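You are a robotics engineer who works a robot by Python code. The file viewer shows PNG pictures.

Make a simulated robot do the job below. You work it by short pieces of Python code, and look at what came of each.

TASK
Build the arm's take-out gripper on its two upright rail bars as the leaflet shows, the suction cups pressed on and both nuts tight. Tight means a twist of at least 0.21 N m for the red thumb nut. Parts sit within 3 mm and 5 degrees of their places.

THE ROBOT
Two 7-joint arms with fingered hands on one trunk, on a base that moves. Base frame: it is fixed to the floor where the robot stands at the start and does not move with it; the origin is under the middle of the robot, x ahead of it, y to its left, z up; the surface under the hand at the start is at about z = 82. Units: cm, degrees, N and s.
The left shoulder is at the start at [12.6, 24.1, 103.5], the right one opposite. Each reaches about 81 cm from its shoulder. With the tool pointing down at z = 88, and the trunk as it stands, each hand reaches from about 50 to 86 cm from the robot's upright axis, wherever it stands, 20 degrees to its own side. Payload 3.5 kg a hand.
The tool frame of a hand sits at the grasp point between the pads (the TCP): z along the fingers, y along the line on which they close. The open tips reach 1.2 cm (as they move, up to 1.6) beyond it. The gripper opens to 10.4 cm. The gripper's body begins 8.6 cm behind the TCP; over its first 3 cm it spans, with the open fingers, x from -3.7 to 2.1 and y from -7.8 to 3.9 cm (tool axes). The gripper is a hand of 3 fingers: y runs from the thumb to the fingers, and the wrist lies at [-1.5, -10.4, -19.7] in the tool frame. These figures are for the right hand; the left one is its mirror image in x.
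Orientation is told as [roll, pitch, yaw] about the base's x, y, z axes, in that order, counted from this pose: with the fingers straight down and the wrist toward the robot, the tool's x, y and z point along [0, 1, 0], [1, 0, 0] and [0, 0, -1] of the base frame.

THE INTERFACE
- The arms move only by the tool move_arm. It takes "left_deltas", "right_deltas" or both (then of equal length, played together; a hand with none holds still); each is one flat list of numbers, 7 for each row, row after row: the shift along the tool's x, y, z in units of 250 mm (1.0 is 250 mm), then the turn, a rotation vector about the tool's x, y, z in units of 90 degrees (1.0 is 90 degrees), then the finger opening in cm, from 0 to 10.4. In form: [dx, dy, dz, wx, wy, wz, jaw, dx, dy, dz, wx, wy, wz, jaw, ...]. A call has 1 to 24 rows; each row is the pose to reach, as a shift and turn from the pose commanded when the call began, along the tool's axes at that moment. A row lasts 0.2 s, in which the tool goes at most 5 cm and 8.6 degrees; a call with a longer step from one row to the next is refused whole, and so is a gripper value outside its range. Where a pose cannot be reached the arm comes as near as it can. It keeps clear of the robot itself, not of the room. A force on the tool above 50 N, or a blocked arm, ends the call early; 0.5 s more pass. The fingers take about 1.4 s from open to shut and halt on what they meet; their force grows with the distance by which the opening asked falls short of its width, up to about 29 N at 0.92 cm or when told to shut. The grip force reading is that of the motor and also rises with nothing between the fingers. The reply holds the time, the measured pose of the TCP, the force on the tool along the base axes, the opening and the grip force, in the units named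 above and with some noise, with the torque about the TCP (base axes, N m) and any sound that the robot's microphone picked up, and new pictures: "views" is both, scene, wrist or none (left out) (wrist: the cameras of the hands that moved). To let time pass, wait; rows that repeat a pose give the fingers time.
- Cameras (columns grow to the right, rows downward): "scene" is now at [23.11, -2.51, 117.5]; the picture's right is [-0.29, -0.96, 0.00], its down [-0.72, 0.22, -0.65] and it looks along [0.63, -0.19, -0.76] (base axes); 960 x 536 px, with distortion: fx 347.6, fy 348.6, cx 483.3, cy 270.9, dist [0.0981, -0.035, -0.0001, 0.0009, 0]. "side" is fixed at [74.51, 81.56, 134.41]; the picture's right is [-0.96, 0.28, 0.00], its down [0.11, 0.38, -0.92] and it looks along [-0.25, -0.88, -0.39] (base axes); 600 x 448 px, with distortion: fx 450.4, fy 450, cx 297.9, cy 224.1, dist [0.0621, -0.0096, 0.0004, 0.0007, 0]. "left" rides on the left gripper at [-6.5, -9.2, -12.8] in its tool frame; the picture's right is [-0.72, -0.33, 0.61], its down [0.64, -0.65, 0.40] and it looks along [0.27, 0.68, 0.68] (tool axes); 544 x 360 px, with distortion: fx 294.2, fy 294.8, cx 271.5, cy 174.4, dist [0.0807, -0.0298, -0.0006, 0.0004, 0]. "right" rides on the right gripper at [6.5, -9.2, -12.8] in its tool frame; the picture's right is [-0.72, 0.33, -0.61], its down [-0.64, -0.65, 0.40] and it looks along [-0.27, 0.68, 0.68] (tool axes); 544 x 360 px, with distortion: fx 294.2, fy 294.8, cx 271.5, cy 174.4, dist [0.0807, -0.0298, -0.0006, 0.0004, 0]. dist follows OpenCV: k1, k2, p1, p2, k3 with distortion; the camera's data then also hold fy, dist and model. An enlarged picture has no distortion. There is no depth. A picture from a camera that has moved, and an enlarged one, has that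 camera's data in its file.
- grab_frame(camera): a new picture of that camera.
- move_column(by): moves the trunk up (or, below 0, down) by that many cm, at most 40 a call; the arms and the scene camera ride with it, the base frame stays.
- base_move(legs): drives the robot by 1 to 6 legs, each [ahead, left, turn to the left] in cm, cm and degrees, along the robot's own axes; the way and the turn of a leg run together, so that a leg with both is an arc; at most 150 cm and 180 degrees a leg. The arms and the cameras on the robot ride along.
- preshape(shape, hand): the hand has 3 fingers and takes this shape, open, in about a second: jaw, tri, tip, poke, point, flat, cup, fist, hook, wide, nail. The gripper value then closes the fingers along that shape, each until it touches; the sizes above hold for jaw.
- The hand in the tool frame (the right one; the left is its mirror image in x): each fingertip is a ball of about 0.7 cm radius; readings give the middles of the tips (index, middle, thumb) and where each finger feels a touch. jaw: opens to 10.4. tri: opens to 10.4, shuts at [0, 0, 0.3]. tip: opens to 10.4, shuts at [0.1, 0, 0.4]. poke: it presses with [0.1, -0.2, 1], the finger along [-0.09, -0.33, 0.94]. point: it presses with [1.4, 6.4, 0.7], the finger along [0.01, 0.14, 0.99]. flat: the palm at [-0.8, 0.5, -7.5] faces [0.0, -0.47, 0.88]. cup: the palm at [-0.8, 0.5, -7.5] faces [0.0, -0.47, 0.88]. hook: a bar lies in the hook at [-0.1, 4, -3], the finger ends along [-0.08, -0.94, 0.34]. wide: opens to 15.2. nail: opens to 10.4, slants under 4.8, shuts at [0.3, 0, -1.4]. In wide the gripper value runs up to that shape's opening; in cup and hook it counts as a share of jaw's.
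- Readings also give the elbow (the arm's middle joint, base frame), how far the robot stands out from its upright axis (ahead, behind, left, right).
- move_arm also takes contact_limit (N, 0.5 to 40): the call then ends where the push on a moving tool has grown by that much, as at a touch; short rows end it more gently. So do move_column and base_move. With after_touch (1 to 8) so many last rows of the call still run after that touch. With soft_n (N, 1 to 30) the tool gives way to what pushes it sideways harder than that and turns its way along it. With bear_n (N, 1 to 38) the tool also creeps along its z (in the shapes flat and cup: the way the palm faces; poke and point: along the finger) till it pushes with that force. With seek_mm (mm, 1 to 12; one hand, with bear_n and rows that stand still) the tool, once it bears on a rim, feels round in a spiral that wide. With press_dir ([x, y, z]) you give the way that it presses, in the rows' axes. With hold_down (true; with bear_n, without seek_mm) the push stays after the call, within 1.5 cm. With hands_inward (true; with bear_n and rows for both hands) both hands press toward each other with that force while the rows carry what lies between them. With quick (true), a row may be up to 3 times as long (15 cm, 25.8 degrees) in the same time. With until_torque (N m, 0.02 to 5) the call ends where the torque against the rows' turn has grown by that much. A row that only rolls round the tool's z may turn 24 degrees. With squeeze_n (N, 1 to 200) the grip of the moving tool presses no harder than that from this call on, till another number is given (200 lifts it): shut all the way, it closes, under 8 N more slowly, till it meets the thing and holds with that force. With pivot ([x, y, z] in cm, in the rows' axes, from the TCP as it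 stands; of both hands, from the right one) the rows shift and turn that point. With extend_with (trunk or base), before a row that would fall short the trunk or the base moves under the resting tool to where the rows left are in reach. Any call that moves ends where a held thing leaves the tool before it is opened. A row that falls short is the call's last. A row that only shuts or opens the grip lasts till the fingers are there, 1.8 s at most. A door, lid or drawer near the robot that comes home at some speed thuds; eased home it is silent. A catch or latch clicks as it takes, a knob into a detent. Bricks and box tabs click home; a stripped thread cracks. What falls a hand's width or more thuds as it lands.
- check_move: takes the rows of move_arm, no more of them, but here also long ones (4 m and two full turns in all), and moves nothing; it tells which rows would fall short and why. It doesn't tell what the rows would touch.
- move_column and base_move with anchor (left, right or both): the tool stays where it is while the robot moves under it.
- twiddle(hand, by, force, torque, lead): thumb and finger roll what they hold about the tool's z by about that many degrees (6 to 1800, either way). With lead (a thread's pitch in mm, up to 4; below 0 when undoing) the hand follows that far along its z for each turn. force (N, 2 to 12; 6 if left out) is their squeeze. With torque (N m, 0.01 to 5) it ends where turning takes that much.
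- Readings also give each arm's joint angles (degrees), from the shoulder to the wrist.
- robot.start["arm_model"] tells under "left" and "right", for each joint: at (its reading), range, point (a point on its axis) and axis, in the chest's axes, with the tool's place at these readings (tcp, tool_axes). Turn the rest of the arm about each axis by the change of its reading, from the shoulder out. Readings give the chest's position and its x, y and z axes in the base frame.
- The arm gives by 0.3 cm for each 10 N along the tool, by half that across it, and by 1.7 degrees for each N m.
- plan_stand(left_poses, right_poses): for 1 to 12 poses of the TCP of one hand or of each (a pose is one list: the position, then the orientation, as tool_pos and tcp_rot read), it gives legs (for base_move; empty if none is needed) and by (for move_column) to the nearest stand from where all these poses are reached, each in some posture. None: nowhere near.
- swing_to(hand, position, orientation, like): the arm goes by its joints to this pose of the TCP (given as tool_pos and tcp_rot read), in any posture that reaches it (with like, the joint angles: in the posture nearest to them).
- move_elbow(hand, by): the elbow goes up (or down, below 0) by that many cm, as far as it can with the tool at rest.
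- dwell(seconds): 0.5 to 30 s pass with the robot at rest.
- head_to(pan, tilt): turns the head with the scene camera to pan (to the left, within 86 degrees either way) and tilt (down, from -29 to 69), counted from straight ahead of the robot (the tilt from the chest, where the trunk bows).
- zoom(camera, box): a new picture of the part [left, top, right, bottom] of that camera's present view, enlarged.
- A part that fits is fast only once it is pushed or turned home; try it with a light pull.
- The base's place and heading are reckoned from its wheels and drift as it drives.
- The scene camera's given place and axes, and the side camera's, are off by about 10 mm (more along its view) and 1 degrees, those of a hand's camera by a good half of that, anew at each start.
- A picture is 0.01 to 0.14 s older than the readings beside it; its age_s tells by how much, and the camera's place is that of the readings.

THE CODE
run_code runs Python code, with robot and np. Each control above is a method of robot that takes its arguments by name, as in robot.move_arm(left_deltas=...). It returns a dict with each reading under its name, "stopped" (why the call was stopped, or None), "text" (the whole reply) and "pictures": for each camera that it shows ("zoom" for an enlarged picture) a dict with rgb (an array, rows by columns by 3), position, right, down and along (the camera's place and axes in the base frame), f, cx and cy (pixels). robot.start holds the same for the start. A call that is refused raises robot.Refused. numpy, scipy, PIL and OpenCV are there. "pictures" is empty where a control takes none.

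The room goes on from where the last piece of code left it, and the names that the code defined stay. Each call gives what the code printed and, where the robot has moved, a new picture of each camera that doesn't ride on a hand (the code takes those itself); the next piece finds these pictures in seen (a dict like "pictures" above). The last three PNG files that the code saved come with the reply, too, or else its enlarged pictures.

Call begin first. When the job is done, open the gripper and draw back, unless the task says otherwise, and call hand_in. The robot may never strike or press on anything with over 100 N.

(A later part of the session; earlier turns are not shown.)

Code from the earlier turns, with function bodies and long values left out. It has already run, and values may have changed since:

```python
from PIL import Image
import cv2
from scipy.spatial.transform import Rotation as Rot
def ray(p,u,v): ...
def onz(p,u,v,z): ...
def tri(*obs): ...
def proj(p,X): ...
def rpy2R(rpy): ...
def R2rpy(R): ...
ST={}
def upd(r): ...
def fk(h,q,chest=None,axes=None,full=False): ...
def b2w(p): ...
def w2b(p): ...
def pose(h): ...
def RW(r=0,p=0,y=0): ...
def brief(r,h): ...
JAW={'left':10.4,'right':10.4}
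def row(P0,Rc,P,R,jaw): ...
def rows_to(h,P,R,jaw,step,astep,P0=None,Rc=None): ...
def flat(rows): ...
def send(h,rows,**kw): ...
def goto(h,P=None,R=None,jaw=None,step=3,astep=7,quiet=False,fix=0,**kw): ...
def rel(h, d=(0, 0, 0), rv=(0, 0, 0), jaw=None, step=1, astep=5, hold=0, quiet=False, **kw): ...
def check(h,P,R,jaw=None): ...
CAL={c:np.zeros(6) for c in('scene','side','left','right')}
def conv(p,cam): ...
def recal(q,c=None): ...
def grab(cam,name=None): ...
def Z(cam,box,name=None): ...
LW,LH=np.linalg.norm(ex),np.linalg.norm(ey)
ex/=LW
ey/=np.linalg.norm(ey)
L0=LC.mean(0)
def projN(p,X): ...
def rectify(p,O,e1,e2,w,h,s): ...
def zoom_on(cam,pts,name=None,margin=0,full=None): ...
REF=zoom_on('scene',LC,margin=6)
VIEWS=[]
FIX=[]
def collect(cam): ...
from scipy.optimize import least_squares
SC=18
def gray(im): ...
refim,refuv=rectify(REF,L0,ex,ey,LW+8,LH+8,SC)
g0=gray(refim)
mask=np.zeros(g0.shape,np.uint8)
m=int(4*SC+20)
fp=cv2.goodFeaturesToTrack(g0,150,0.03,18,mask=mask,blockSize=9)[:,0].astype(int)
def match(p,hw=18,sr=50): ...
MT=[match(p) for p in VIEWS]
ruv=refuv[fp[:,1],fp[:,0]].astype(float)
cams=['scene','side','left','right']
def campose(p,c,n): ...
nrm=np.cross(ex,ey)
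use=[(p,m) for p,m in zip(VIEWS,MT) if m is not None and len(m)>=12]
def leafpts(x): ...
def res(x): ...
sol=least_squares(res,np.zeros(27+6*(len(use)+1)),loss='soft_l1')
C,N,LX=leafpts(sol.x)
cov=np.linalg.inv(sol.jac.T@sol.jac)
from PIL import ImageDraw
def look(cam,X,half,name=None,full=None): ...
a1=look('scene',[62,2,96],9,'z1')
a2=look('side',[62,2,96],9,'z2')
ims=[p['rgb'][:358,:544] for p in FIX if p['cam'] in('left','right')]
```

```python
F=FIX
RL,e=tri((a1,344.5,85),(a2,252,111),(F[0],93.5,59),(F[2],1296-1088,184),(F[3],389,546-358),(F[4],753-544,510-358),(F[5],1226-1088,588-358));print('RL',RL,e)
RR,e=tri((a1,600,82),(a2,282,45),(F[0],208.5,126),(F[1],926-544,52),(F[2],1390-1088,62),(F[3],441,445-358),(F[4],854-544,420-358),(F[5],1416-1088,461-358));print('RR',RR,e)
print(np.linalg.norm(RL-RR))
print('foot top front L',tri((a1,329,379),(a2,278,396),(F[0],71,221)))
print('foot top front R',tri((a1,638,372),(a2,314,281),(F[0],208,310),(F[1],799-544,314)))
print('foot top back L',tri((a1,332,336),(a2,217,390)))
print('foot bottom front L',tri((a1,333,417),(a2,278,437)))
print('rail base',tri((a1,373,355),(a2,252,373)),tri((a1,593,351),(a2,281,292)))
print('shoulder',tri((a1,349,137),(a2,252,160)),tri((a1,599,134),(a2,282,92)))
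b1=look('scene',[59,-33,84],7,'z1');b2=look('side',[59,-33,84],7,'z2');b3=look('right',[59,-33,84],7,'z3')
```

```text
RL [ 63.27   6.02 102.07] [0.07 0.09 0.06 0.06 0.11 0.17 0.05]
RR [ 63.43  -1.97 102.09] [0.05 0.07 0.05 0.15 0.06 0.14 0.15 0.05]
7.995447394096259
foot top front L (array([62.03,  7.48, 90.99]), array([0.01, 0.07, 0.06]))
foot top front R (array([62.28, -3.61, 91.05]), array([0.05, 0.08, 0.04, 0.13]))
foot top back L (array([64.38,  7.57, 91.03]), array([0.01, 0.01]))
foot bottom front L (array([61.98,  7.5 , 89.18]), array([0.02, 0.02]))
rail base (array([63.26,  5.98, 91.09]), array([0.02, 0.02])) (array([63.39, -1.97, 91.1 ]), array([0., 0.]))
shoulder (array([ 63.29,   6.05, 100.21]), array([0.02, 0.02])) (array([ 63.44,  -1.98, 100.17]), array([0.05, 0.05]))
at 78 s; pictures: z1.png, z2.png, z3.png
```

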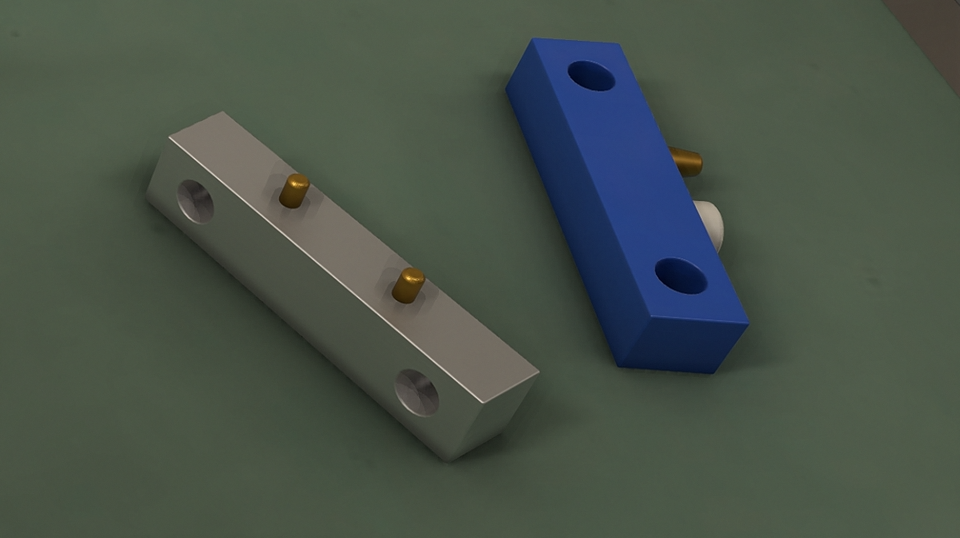

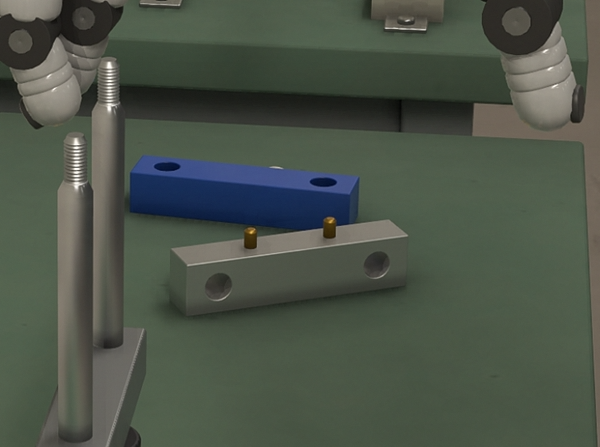

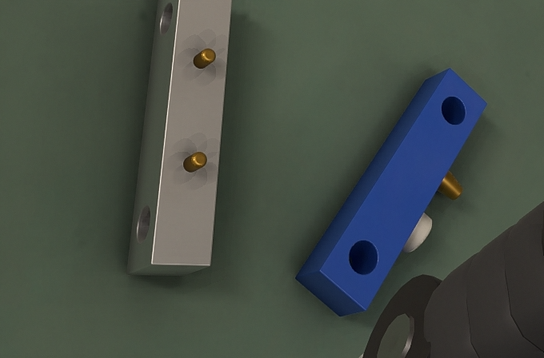

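```python
def T(name,*o):
    X,e=tri(*o);print(name,X,e);return X
bh1=T('blue hole far',(b1,591.5,76),(b2,167.5,166.5),(b3,453,110))
bh2=T('blue hole near',(b1,681,276),(b2,323,182),(b3,363,257))
c1=T('top far back',(b1,533,38),(b2,131,172),(b3,448,68))
c2=T('top far front',(b1,619,44),(b2,143,156),(b3,487,103))
c3=T('top near back',(b1,650,317),(b2,349,194),(b3,319,270))
c4=T('top near front',(b1,749,323),(b2,359,177),(b3,365,310))
c5=T('bot near back',(b1,616,366),(b3,295,278))
c6=T('bot far back',(b1,505,89),(b2,131,213))
print(np.linalg.norm(c1-c2),np.linalg.norm(c3-c4),np.linalg.norm(c1-c3))
T('nozzle tip',(b1,701,164),(b3,458,193))
g1=T('g top far L',(b1,169,137),(b2,186,265))
g2=T('g top far R',(b1,223,111),(b2,170,249))
g3=T('g top near L',(b1,484,403),(b2,408,235),(b3,151,264))
g4=T('g top near R',(b1,540,372),(b2,390,220),(b3,210,265))
g5=T('g bot near L',(b1,447,462),(b2,406,286),(b3,128,274))
n1=T('nip far',(b1,298,180),(b2,250,230),(b3,208,55))
n2=T('nip near',(b1,414,274),(b2,329,219),(b3,199,159))
T('hole far',(b1,195,201),(b2,218.5,287));T('hole near',(b1,417,393),(b2,376.5,265),(b3,143,226))
print(np.linalg.norm(g1-g2),np.linalg.norm(g3-g4),np.linalg.norm(g1-g3),np.linalg.norm(n1-n2))
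print('hole dia',30*np.linalg.norm(bh1-b2['position'])/b2['f']*27/30, 'rail dia',33*np.linalg.norm(RL-a1['position'])/a1['f'],25*np.linalg.norm(RL-a1['position'])/a1['f'], 27*np.linalg.norm(g1-b2['position'])/b2['f'])
k1=look('scene',[62,17,84],6,'z1');k2=look('side',[62,17,84],6,'z2');k3=look('left',[62,17,84],6,'z3')
```

```text
blue hole far [ 66.34 -38.75  84.32] [0.03 0.06 0.09]
blue hole near [ 58.42 -37.92  84.31] [0.04 0.05 0.08]
top far back [ 68.   -37.63  84.32] [0.01 0.03 0.05]
top far front [ 67.81 -40.22  84.26] [0.03 0.07 0.09]
top near back [ 57.01 -36.48  84.3 ] [0.07 0.05 0.09]
top near front [ 56.73 -39.01  84.29] [0.03 0.07 0.09]
bot near back [ 57.19 -36.63  81.9 ] [0.01 0.01]
bot far back [ 67.97 -37.61  82.15] [0.04 0.04]
2.5996133211551125 2.544475218354198 11.051918175765737
nozzle tip [ 63.85 -41.37  83.11] [0.08 0.08]
g top far L [ 63.49 -25.2   84.66] [0.02 0.02]
g top far R [ 64.51 -27.06  84.66] [0.01 0.01]
g top near L [ 53.77 -30.59  84.71] [0.04 0.05 0.08]
g top near R [ 54.79 -32.45  84.69] [0.04 0.1  0.12]
g bot near L [ 53.79 -30.63  82.12] [0.04 0.11 0.11]
nip far [ 60.93 -27.85  85.54] [0.04 0.04 0.06]
nip near [ 57.43 -29.79  85.57] [0.04 0.04 0.06]
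hole far [ 62.08 -25.89  83.42] [0.02 0.02]
hole near [ 55.13 -29.85  83.39] [0.04 0.04 0.06]
2.1151028090327224 2.1203503064021922 11.109740132621452 3.9981137241232316
hole dia 1.3630818523900277 rail dia 1.0734344805473224 0.8132079398085775 1.2383087599903773
at 78 s; pictures: z1.png, z2.png, z3.png
```

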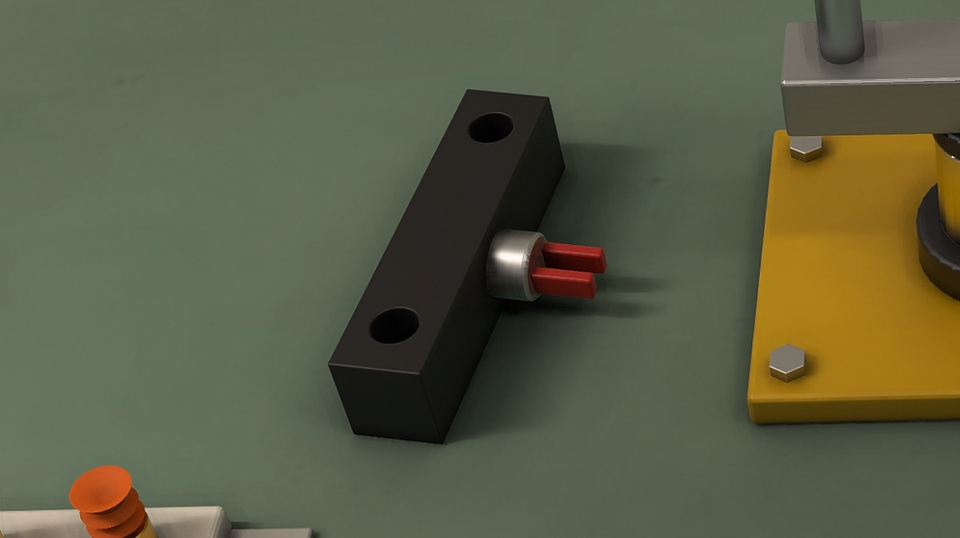

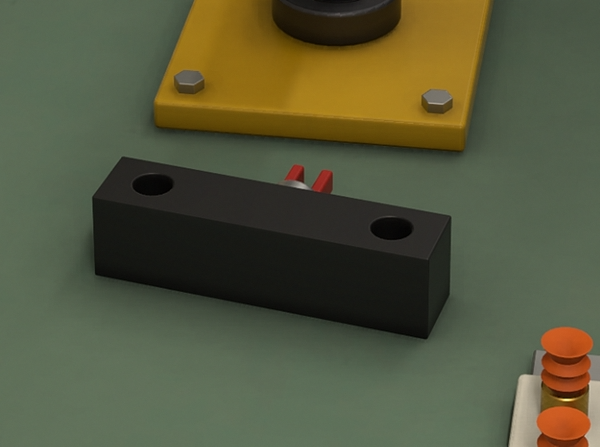

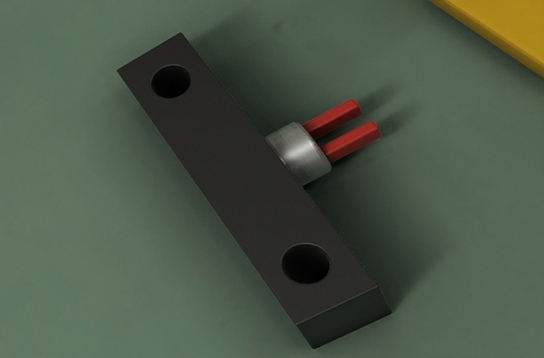

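```python
kh1=T('black far',(k1,491,128),(k2,153,184.5),(k3,170.5,81))
kh2=T('black near',(k1,394.5,325),(k2,391.5,228),(k3,305.5,263))
T('corner',(k1,329,364),(k2,428,260),(k3,295,324));T('corner',(k1,421,373),(k2,451,217),(k3,377,287));T('cornerbot',(k1,354,434),(k2,427,339),(k3,312,349))
TZ=82.08
BC=(bh1+bh2)/2;bang=np.degrees(np.arctan2(*(bh1-bh2)[[1,0]]));print(BC,bang)
check('right',[62.4,-38.3,93],RW(0,0,bang+90),5)
check('right',[62.4,-38.3,83.5],RW(0,0,bang+90),5)
```

```text
black far [66.75 17.18 85.05] [0.03 0.02 0.04]
black near [58.85 18.34 85.08] [0.03 0.   0.03]
corner [57.5  19.83 85.03] [0.04 0.01 0.04]
corner [57.12 17.33 85.03] [0.08 0.02 0.07]
cornerbot [57.47 19.85 82.12] [0.04 0.01 0.05]
[ 62.38 -38.33  84.32] -5.955908248374391
right hand would fall short: row 6 (row 6: the arm is stretched; short by 1.1 cm and 4.0 degrees; the last pose is in reach with the trunk moved by -5.0 cm; with extend_with the robot looks for a place from which the rows are in reach)
right fingertips at the last pose, as now bent (base frame): [[31.9, -38.5, 92.5], [33.4, -39.3, 92.4], [26.2, -48.7, 92.7]]
right hand would fall short: row 6 (row 6: the arm is stretched; short by 2.3 cm and 6.0 degrees; the last pose is in reach with the trunk moved by -5.0 cm; with extend_with the robot looks for a place from which the rows are in reach)
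right fingertips at the last pose, as now bent (base frame): [[31.9, -38.5, 83.0], [33.4, -39.3, 82.9], [26.2, -48.7, 83.2]]
at 78 s; pictures: scene, side
```

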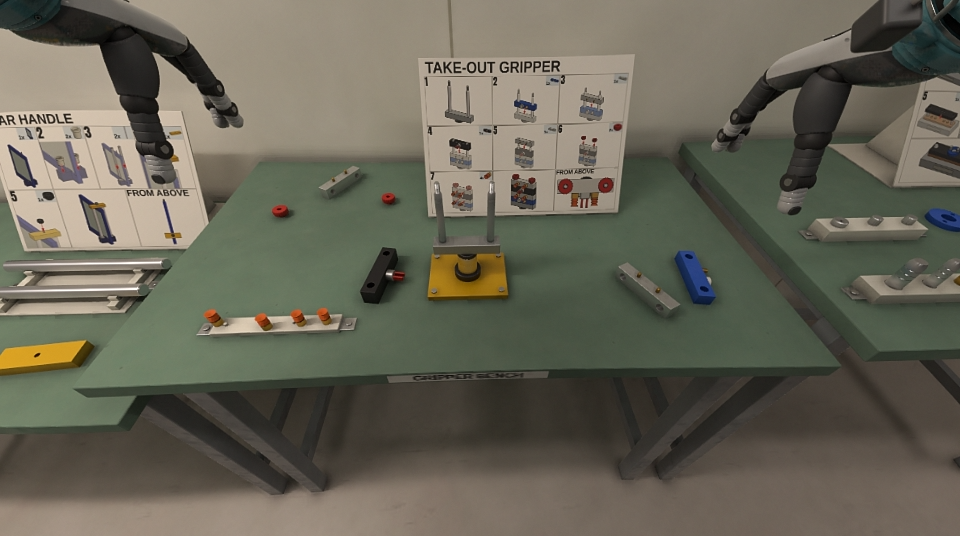

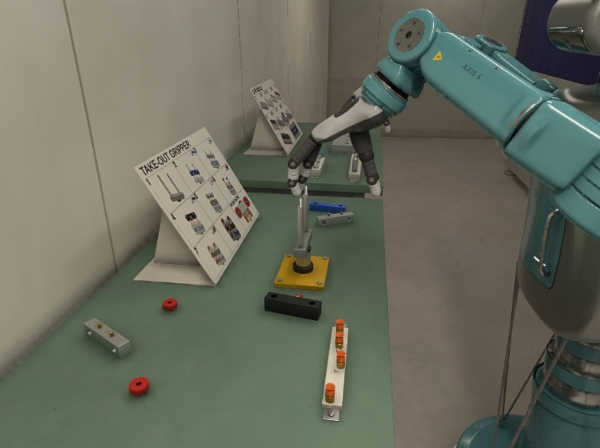

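```python
r=upd(robot.move_column(by=-12));print(ST['chest position'],ST['trunk travel left (down, up)'],pose('left')[0],pose('right')[0])
r=goto('right',[60,-36,98],RW(0,0,40),jaw=6)
r=goto('right',[62.4,-38.3,92],RW(0,0,bang+90),jaw=6,fix=1)
upd(robot.head_to(pan=-30,tilt=40))
f=grab('right','z1');b4=look('right',[62.4,-39.5,83.2],4,'z2',f)
look('scene',[62.4,-38.3,97],13,'z3');
```

```text
[0.13, 12.89, 103.16] [-12.6, 62.8] [ 53.93  27.85 100.25] [ 51.64 -28.34  98.2 ]
t=81.3 right P=[ 59.96 -35.83  97.73] rpy=[-0.1  0.1 40.1] F=[0.14 0.18 0.  ] M=[ 0.   -0.01 -0.01] w=6.09 gf=0.0 q=[104.5, 61.4, -55.2, 84.8, 95.9, -86.0, -15.8] stop=None | right joints allow a turn about the tool's z of: [170.0, -60.0]
t=83.9 right P=[ 62.28 -38.28  91.93] rpy=[ 0.4  0.3 83.8] F=[-0.09 -0.04  0.2 ] M=[-0.05 -0.03 -0.03] w=6.08 gf=0.1 q=[105.4, 43.6, -55.3, 43.3, 102.2, -106.2, -76.8] stop=None | right joints allow a turn about the tool's z of: [220.0, -10.0]
at 85 s; pictures: scene, side, z1.png, z2.png, z3.png
```

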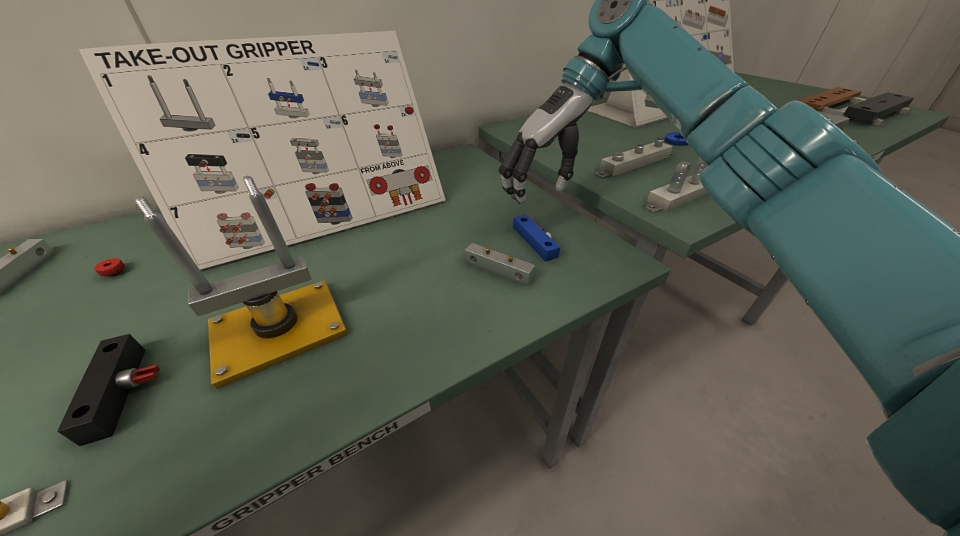

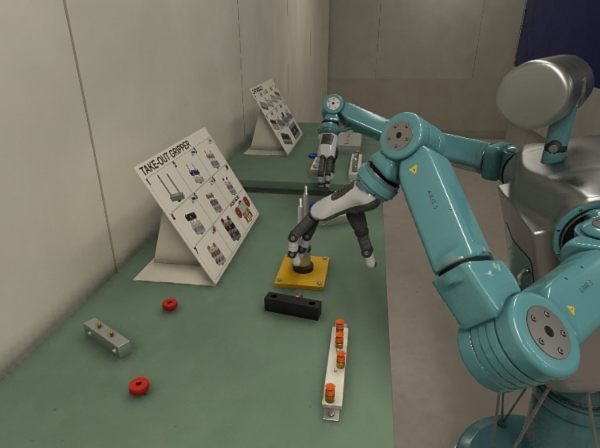

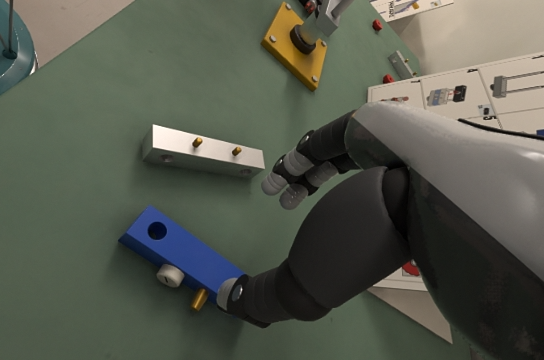

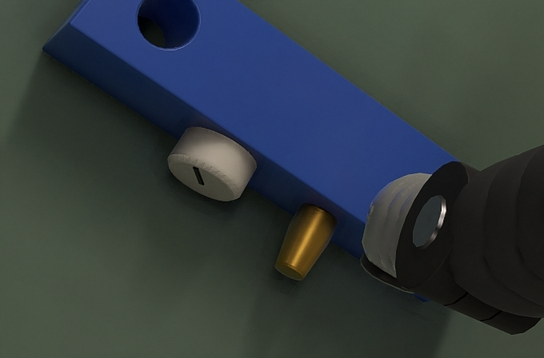

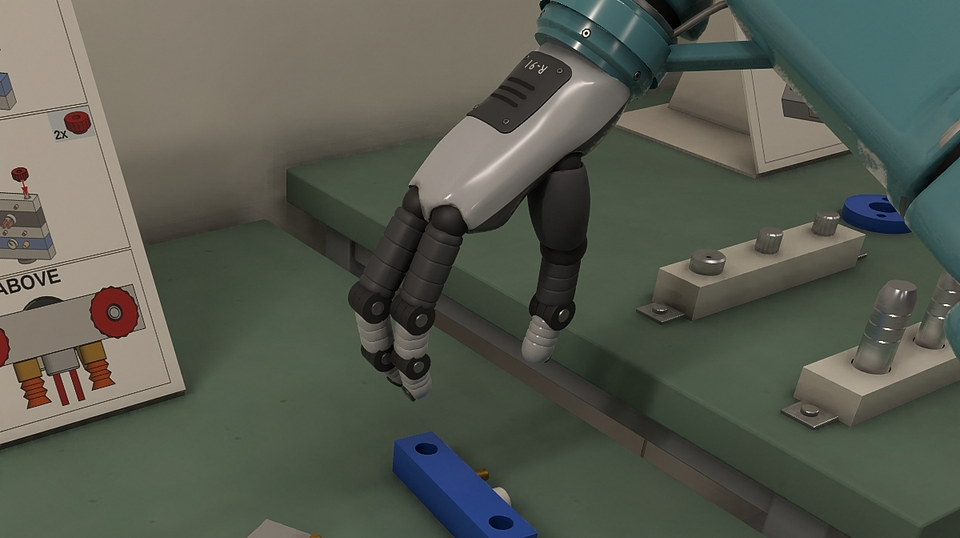

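```python
ba=(bh1-bh2);ba[2]=0;ba/=np.linalg.norm(ba);bf=np.array([ba[1],-ba[0],0]);print(ba,bf)
def onplane(p,u,v,O,n):
    o,d=ray(p,u,v);return o+d*((np.array(O)-o)@n)/(d@n)
def loc(X): d=X-np.array([BC[0],BC[1],TZ+1.1]);return np.array([d@ba,d@bf,d[2]])
for dep in (1.3,2.0,2.2,2.4): print(dep,loc(onplane(b4,201,178,BC+bf*dep,bf)))
print('nozzle tip',loc(tri((b1,699,165),(b3,458,193),(b4,290,274))[0]))
print('nozzle base',loc(onplane(b4,317,218,BC+bf*1.3,bf)))
print('hole',onz(b4,168,20,84.3),bh2)
im,_=rectify(b4,np.array([BC[0],BC[1],TZ+1.1])+bf*1.3,ba,[0,0,-1],12,5,80);Image.fromarray(im).save('z1.png')
print('left elbow',b2w(ST['left_elbow']),ST['left_joint angles'],'right elbow',b2w(ST['right_elbow']))
print(ST['right_fingertips'])
```

```text
[ 0.99 -0.1   0.  ] [-0.1  -0.99  0.  ]
1.3 [-0.81  1.3  -1.89]
2.0 [-1.33  2.    0.32]
2.2 [-1.48  2.2   0.95]
2.4 [-1.63  2.4   1.58]
nozzle tip [1.56 2.66 0.19]
nozzle base [1.53 1.3  0.16]
hole [ 58.42 -37.83  84.3 ] [ 58.42 -37.92  84.31]
left elbow [ 31.77  47.22 101.51] [98.3, 55.2, -41.0, 116.2, 71.2, -107.2, 46.9] right elbow [ 36.69 -43.56 103.27]
[[0.65, 3.66, 0.38], [-1.12, 3.63, 0.4], [-0.06, -3.79, 0.39]]
at 85 s; pictures: z1.png
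```

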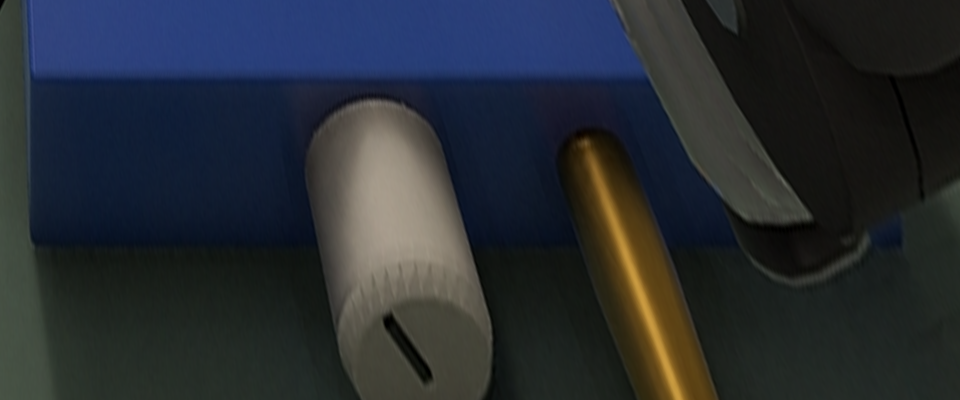

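```python
BCc=np.array([BC[0],BC[1]+0.04,0])
GP=BCc+ba*0.33
Rb=RW(0,0,bang+90)
goto('right',GP+[0,0,86.2],Rb,jaw=3.7,fix=2,step=1.5)
print(ST['right_fingertips'])
def tips(h):
    P,R=pose(h);return P+np.array(ST[h+'_fingertips'])@R.T
def draw(p,pts=(),lines=(),circles=(),name='z1',up=1):
    im=Image.fromarray(p['rgb']).resize((p['rgb'].shape[1]*up,p['rgb'].shape[0]*up),Image.BICUBIC);d=ImageDraw.Draw(im)
    f=lambda X:(projN(p,np.array(X,float))+0.5)*up-0.5
    for X in pts:
        u,v=f(X);d.line([u-5,v,u+5,v],fill=(0,255,255));d.line([u,v-5,u,v+5],fill=(0,255,255))
    for A,B in lines: d.line([*f(A),*f(B)],fill=(0,255,0))
    for X,n,r_ in circles:
        n=np.array(X)-p['position'] if n is None else np.array(n,float);n=n/np.linalg.norm(n);e1=np.cross(n,[.3,.5,.8]);e1/=np.linalg.norm(e1);e2=np.cross(n,e1)
        t=np.linspace(0,2*np.pi,41)[:,None];d.line([tuple(q) for q in f(np.array(X)+r_*(np.cos(t)*e1+np.sin(t)*e2))],fill=(255,255,0))
    if name: im.save(name+'.png')
    return im
tp=tips('right');print(tp)
p=look('right',GP+[0,0,85],4);draw(p,circles=[(t,None,0.7) for t in tp]+[(bh1,[0,0,1],.63),(bh2,[0,0,1],.63)],name='z1',up=2)
p=look('scene',GP+[0,0,86],5);draw(p,circles=[(t,None,0.7) for t in tp]+[(bh1,[0,0,1],.63),(bh2,[0,0,1],.63)],name='z2')
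p=look('side',GP+[0,0,86],5);draw(p,circles=[(t,None,0.7) for t in tp]+[(bh1,[0,0,1],.63),(bh2,[0,0,1],.63)],name='z3');
```

```text
t=87.6 right P=[ 62.76 -38.26  86.15] rpy=[-0.4  0.1 84.5] F=[-0.27 -0.8   0.6 ] M=[-0.01  0.03  0.02] w=3.74 gf=0.1 q=[97.5, 44.7, -53.9, 46.0, 101.8, -100.7, -80.4] stop=None | right joints allow a turn about the tool's z of: [230.0, -10.0]
[[0.55, 2.64, 0.34], [-1.12, 2.45, 0.39], [0.05, -2.73, 0.29]]
[[ 62.47 -35.58  85.8 ]
 [ 64.11 -35.93  85.76]
 [ 62.45 -40.98  85.86]]
at 88 s; pictures: scene, side, z1.png, z2.png, z3.png
```

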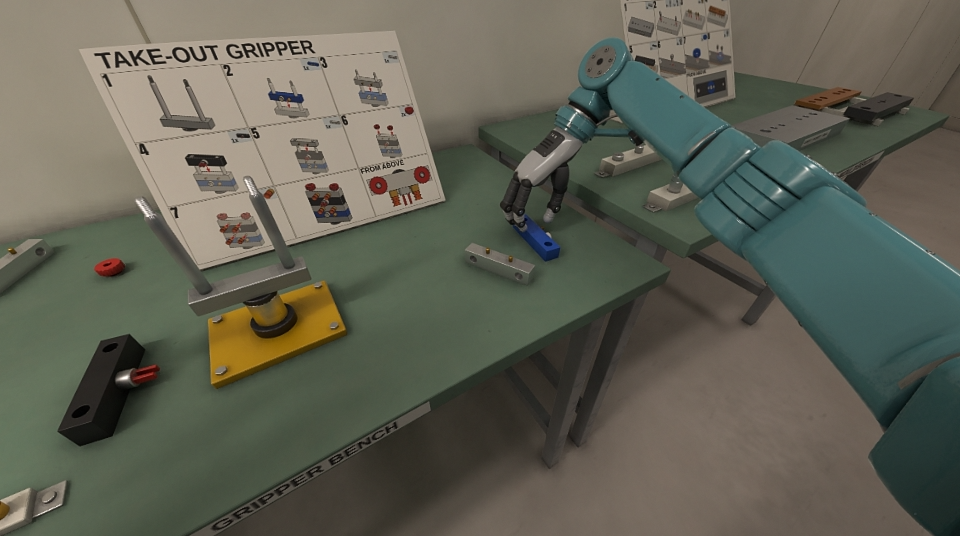

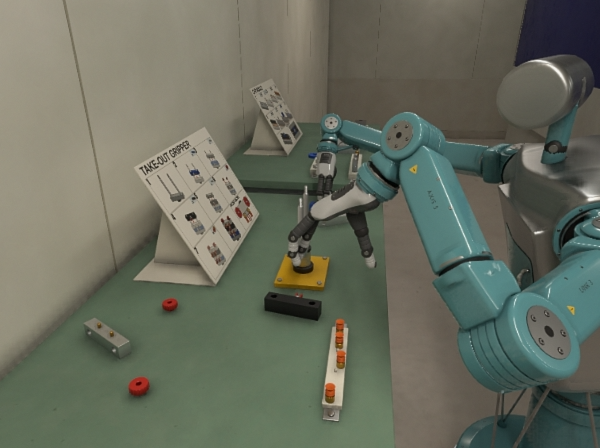

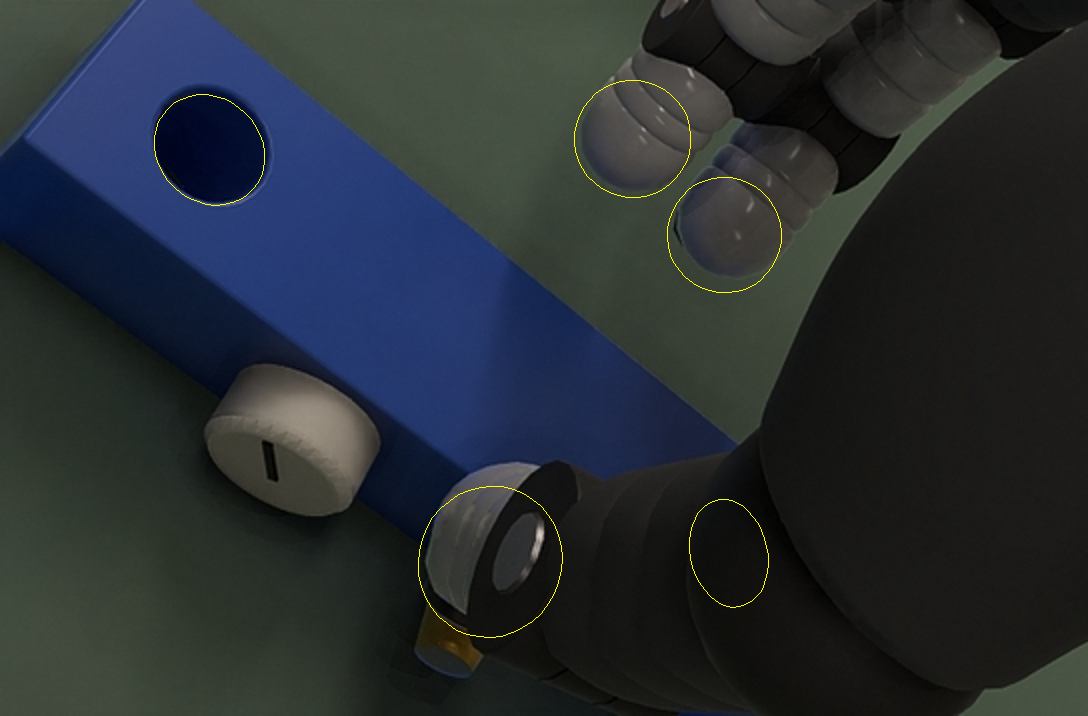

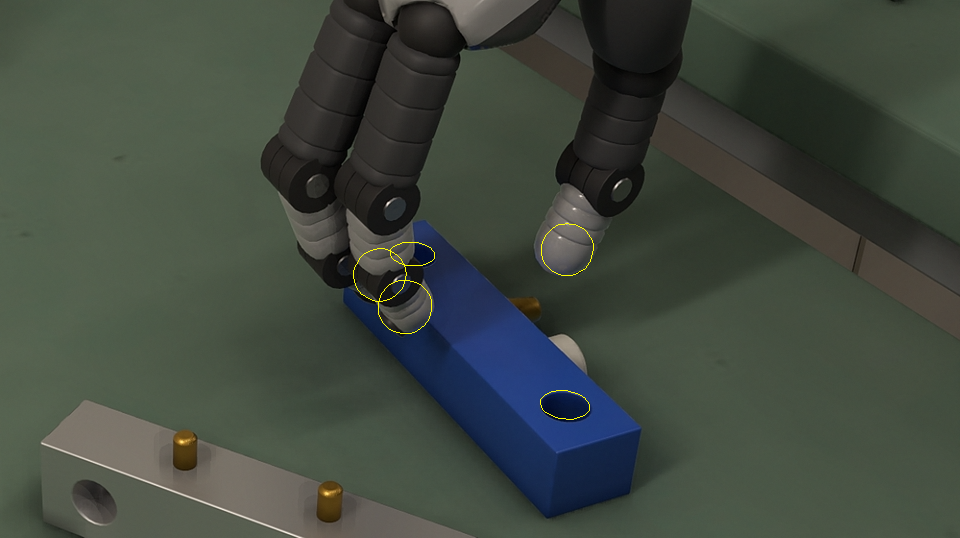

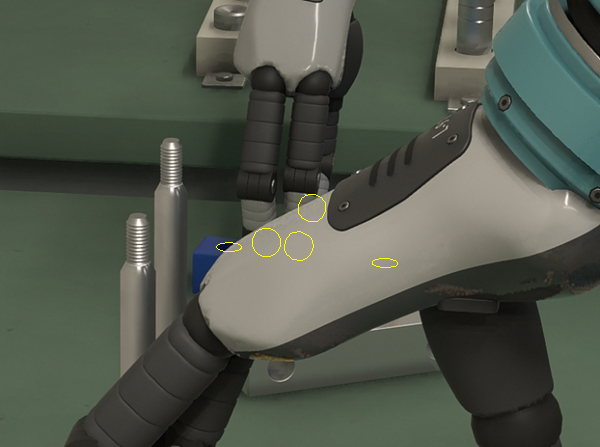

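```python
goto('left',[52,30,114],RW(0,-20,0))
P,R=pose('right')
r=rel('right',GP+[0,0,84.2]-P,rv=(0.2,0,-0.3),step=0.5,contact_limit=3)
print(tips('right'))
r=rel('right',jaw=0,hold=3,squeeze_n=20)
print(r['text'])
print(tips('right'))
p=look('right',GP+[0,0,84],5,'z1');p=look('scene',GP+[0,0,85],5,'z2');p=look('side',GP+[0,0,85],5,'z3')
```

```text
t=89.2 left P=[ 51.82  30.   113.86] rpy=[  0.3 -20.1  -0.1] F=[ 0.09  0.04 -0.5 ] M=[-0.   -0.01  0.  ] w=10.37 gf=0.1 q=[119.9, 60.5, -43.1, 116.8, 73.7, -104.0, 45.4] stop=None | left joints allow a turn about the tool's z of: [130.0, -80.0]
t=90.4 right P=[ 62.73 -38.2   84.27] rpy=[-0.3  0.  83.9] F=[ 0.09  0.04 -0.2 ] M=[ 0.03  0.04 -0.02] w=3.74 gf=0.0 q=[96.1, 45.8, -56.5, 47.0, 103.9, -97.9, -81.0] stop=None | right joints allow a turn about the tool's z of: [230.0, -10.0]
[[ 62.47 -35.52  83.93]
 [ 64.11 -35.88  83.89]
 [ 62.39 -40.91  83.98]]
t=92.0 right P=[ 62.72 -38.2   84.27] rpy=[-0.3  0.  83.9] F=[0.45 0.22 0.3 ] M=[ 0.03 -0.02  0.01] w=2.04 gf=20.0 q=[96.1, 45.8, -56.5, 47.0, 103.9, -97.9, -81.1] stop=None | left_mean force: [-0.09, 0.22, -0.21] ; right_mean force: [0.06, 0.06, 0.12] ; right_touch: [[0.62, 1.32, 0.4], [-1.16, 1.22, 0.36], [-0.03, -1.38, 0.33]] ; right joints allow a turn about the tool's z of: [230.0, -10.0]
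clock: 92.0
left_tool_pos: [50.15, 22.26, 113.85]
left_tcp_rot: [0.3, -20.1, -26.2]
left_contact_force: [-0.4, 0.4, 0.5]
left_mean force: [-0.09, 0.22, -0.21]
left_moment: [0.01, 0.02, 0.0]
left_grip_width: 10.37
left_gripper_force: 0.2
left_shape: jaw
left_fingertips: [[-0.54, 5.8, 0.32], [1.03, 6.01, 0.41], [-0.13, -5.92, 0.23]]
left_joint angles: [119.9, 60.5, -43.1, 116.8, 73.7, -104.1, 45.4]
left_elbow: [37.55, 49.59, 107.94]
right_tool_pos: [29.84, -43.76, 84.27]
right_tcp_rot: [-0.3, 0.0, 57.7]
right_contact_force: [0.5, 0.0, 0.3]
right_mean force: [0.06, 0.06, 0.12]
right_moment: [0.02, -0.03, 0.01]
right_grip_width: 2.04
right_gripper_force: 20.0
right_shape: jaw
right_fingertips: [[0.49, 1.68, 0.42], [-1.1, 1.73, 0.45], [0.1, -1.82, 0.37]]
right_touch: [[0.62, 1.32, 0.4], [-1.16, 1.22, 0.36], [-0.03, -1.38, 0.33]]
right_joint angles: [96.1, 45.8, -56.5, 47.0, 103.9, -97.9, -81.1]
right_elbow: [2.69, -37.53, 99.35]
right joints allow a turn about the tool's z of: [230.0, -10.0]
trunk travel left (down, up): [-12.6, 62.8]
robot x, y, heading: [-9.57, 18.2, -26.2]
stands out: [67.1, 24.0, 56.9, 53.5]
chest position: [0.3, 12.74, 103.0]
chest axes: [[0.8538, -0.4191, -0.3089], [0.4406, 0.8977, 0.0], [0.2773, -0.1361, 0.9511]]
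head pan, tilt: [-29.9, 39.9]
[[ 62.41 -36.48  83.85]
 [ 64.   -36.6   83.83]
 [ 62.43 -40.    83.9 ]]
at 92 s; pictures: scene, side, z1.png, z2.png, z3.png
```

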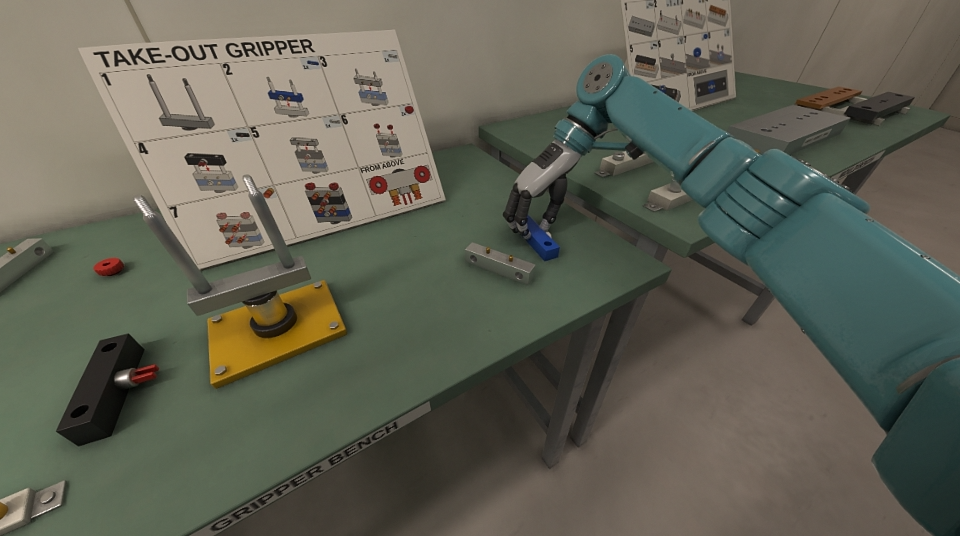

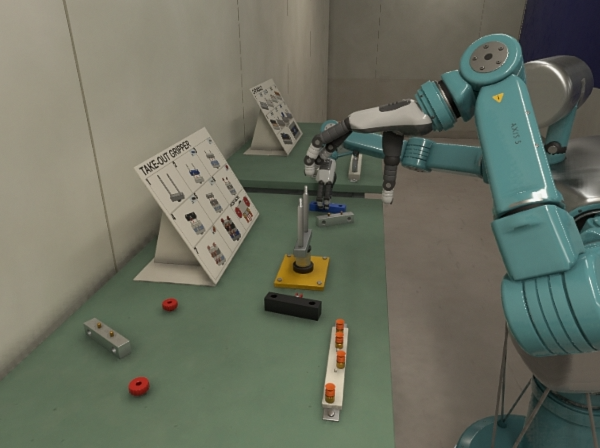

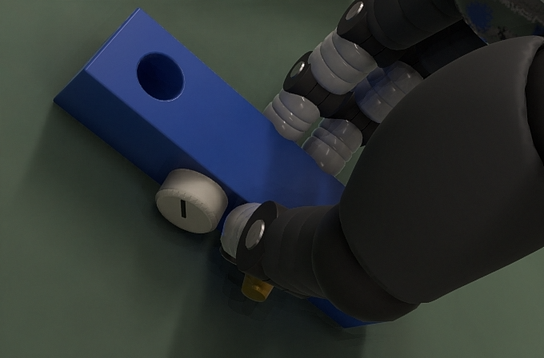

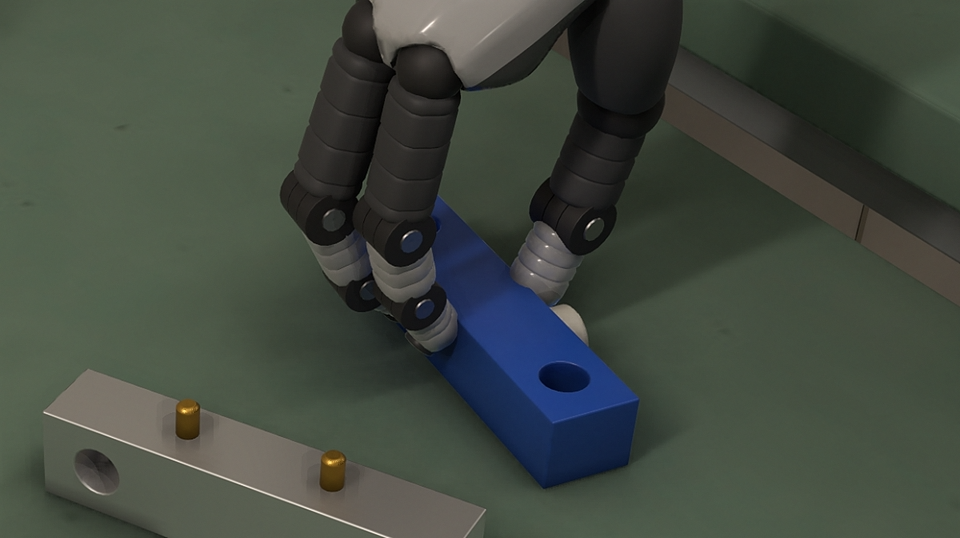

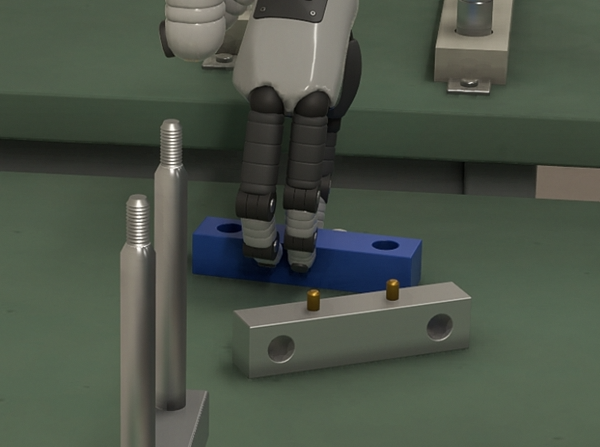

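```python
JAW['right']=0
r=rel('right',(0,0,3),step=0.8,hold=2)
p=look('right',pose('right')[0],5,'z1')
RC=(RL+RR)/2;RANG=np.degrees(np.arctan2(RL[1]-RR[1],RL[0]-RR[0]))-90;print(RC,RANG)
if not r['stopped']:
    r=goto('right',[60,-33,100],RW(0,0,60),step=2,astep=5)
    r=goto('right',[61,-18,106],RW(0,0,RANG+10),step=2,astep=5)
    p=look('right',pose('right')[0],5,'z2')
```

```text
t=93.3 right P=[ 62.74 -38.51  87.36] rpy=[-0.3  0.  83.9] F=[-0.14 -0.18 -1.7 ] M=[-0.02 -0.01  0.04] w=2.06 gf=19.4 q=[100.0, 44.9, -55.9, 45.1, 103.0, -101.3, -79.8] stop=None | left_mean force: [-0.22, -0.44, -0.28] ; right_mean force: [0.18, 0.18, -1.51] ; right_touch: [[0.56, 1.28, 0.41], [-1.07, 1.18, 0.42], [0.03, -1.47, 0.3]] ; right joints allow a turn about the tool's z of: [220.0, -10.0]
[ 63.35   2.03 102.08] 1.1110070913071155
t=95.4 right P=[ 60.01 -32.75  99.92] rpy=[ 0.1  0.1 60.1] F=[-0.   -0.22 -1.7 ] M=[-0.02 -0.01 -0.04] w=2.05 gf=19.5 q=[107.7, 52.6, -53.1, 74.2, 102.2, -95.6, -33.4] stop=None | right_touch: [[0.53, 1.23, 0.43], [-1.09, 1.15, 0.38], [0.08, -1.41, 0.28]] ; right joints allow a turn about the tool's z of: [180.0, -40.0]
t=97.9 right P=[ 60.92 -18.16 105.85] rpy=[-0.2  0.  11.1] F=[-0.81 -0.4  -2.2 ] M=[ 0.01  0.03 -0.01] w=1.92 gf=20.0 q=[121.3, 36.8, -63.4, 91.7, 76.1, -97.3, 40.4] stop=None | right_touch: [[0.51, 1.23, 0.45], [-1.23, 1.18, 0.44], [-0.06, -1.46, 0.31]] ; right joints allow a turn about the tool's z of: [110.0, -90.0]
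at 98 s; pictures: scene, side, z1.png, z2.png
```

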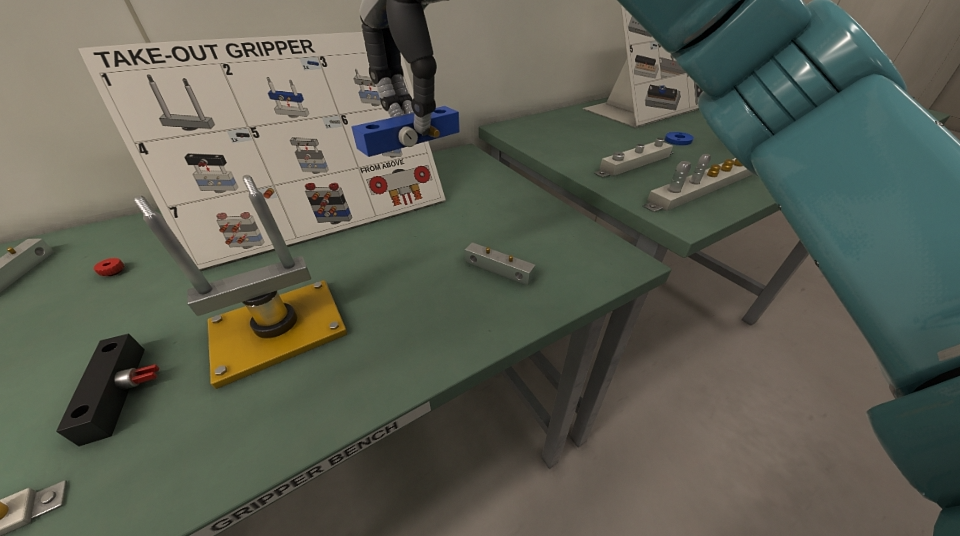

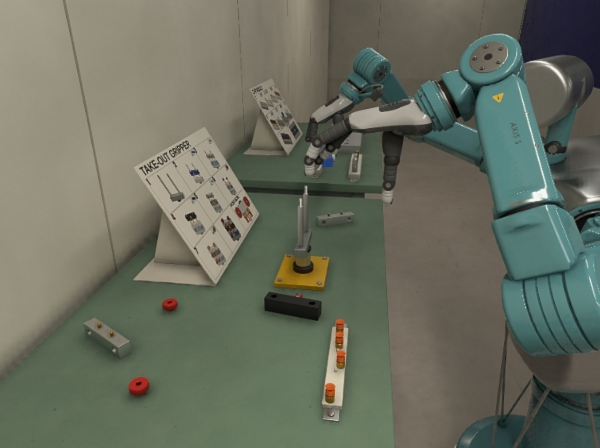

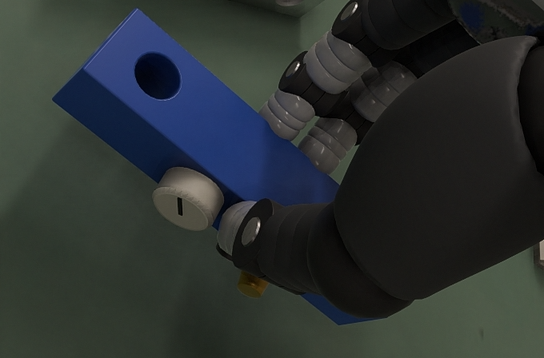

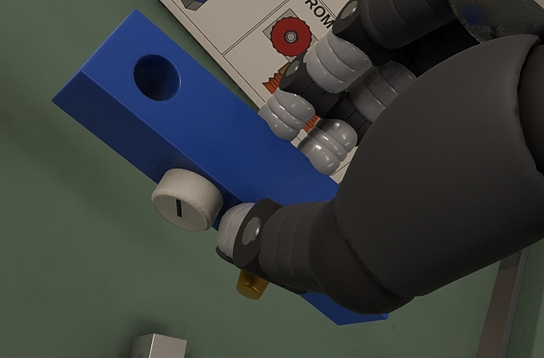

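```python
goto('left',[53,22,101],RW(0,-15,-25),jaw=10.4)
r=goto('right',[RC[0],RC[1]-0.33,105.6],RW(0,0,RANG),step=2,astep=5,fix=1)
upd(robot.head_to(pan=0,tilt=25))
X=RC+[0,0,1.5]
v1=look('scene',X,4.5,'z1');v2=look('side',X,4.5,'z2');v3=look('left',X,5.5);v4=look('right',X,5.5)
Image.fromarray(np.hstack([v3['rgb'][:357],v4['rgb'][:357]])).save('z3.png')
```

```text
t=99.5 left P=[ 53.25  22.1  101.03] rpy=[ -0.  -14.8 -24.7] F=[ 0.09 -0.18 -1.  ] M=[-0.04 -0.05 -0.02] w=10.37 gf=0.1 q=[99.1, 64.1, -45.4, 125.9, 78.3, -79.5, 35.0] stop=None | right_touch: [[0.51, 1.18, 0.33], [-1.19, 1.16, 0.42], [-0.08, -1.44, 0.23]] ; left joints allow a turn about the tool's z of: [190.0, -160.0]
t=102.9 right P=[ 63.27   1.72 105.67] rpy=[-0.1  0.4  1.3] F=[-0.14 -0.18 -1.  ] M=[ 0.01 -0.    0.  ] w=1.98 gf=20.0 q=[127.4, 1.0, -71.6, 64.3, 66.9, -97.4, 57.8] stop=None | right_touch: [[0.67, 1.16, 0.35], [-1.18, 1.19, 0.39], [-0.19, -1.42, 0.38]] ; right joints allow a turn about the tool's z of: [40.0, -80.0]
at 104 s; pictures: scene, side, z1.png, z2.png, z3.png
```

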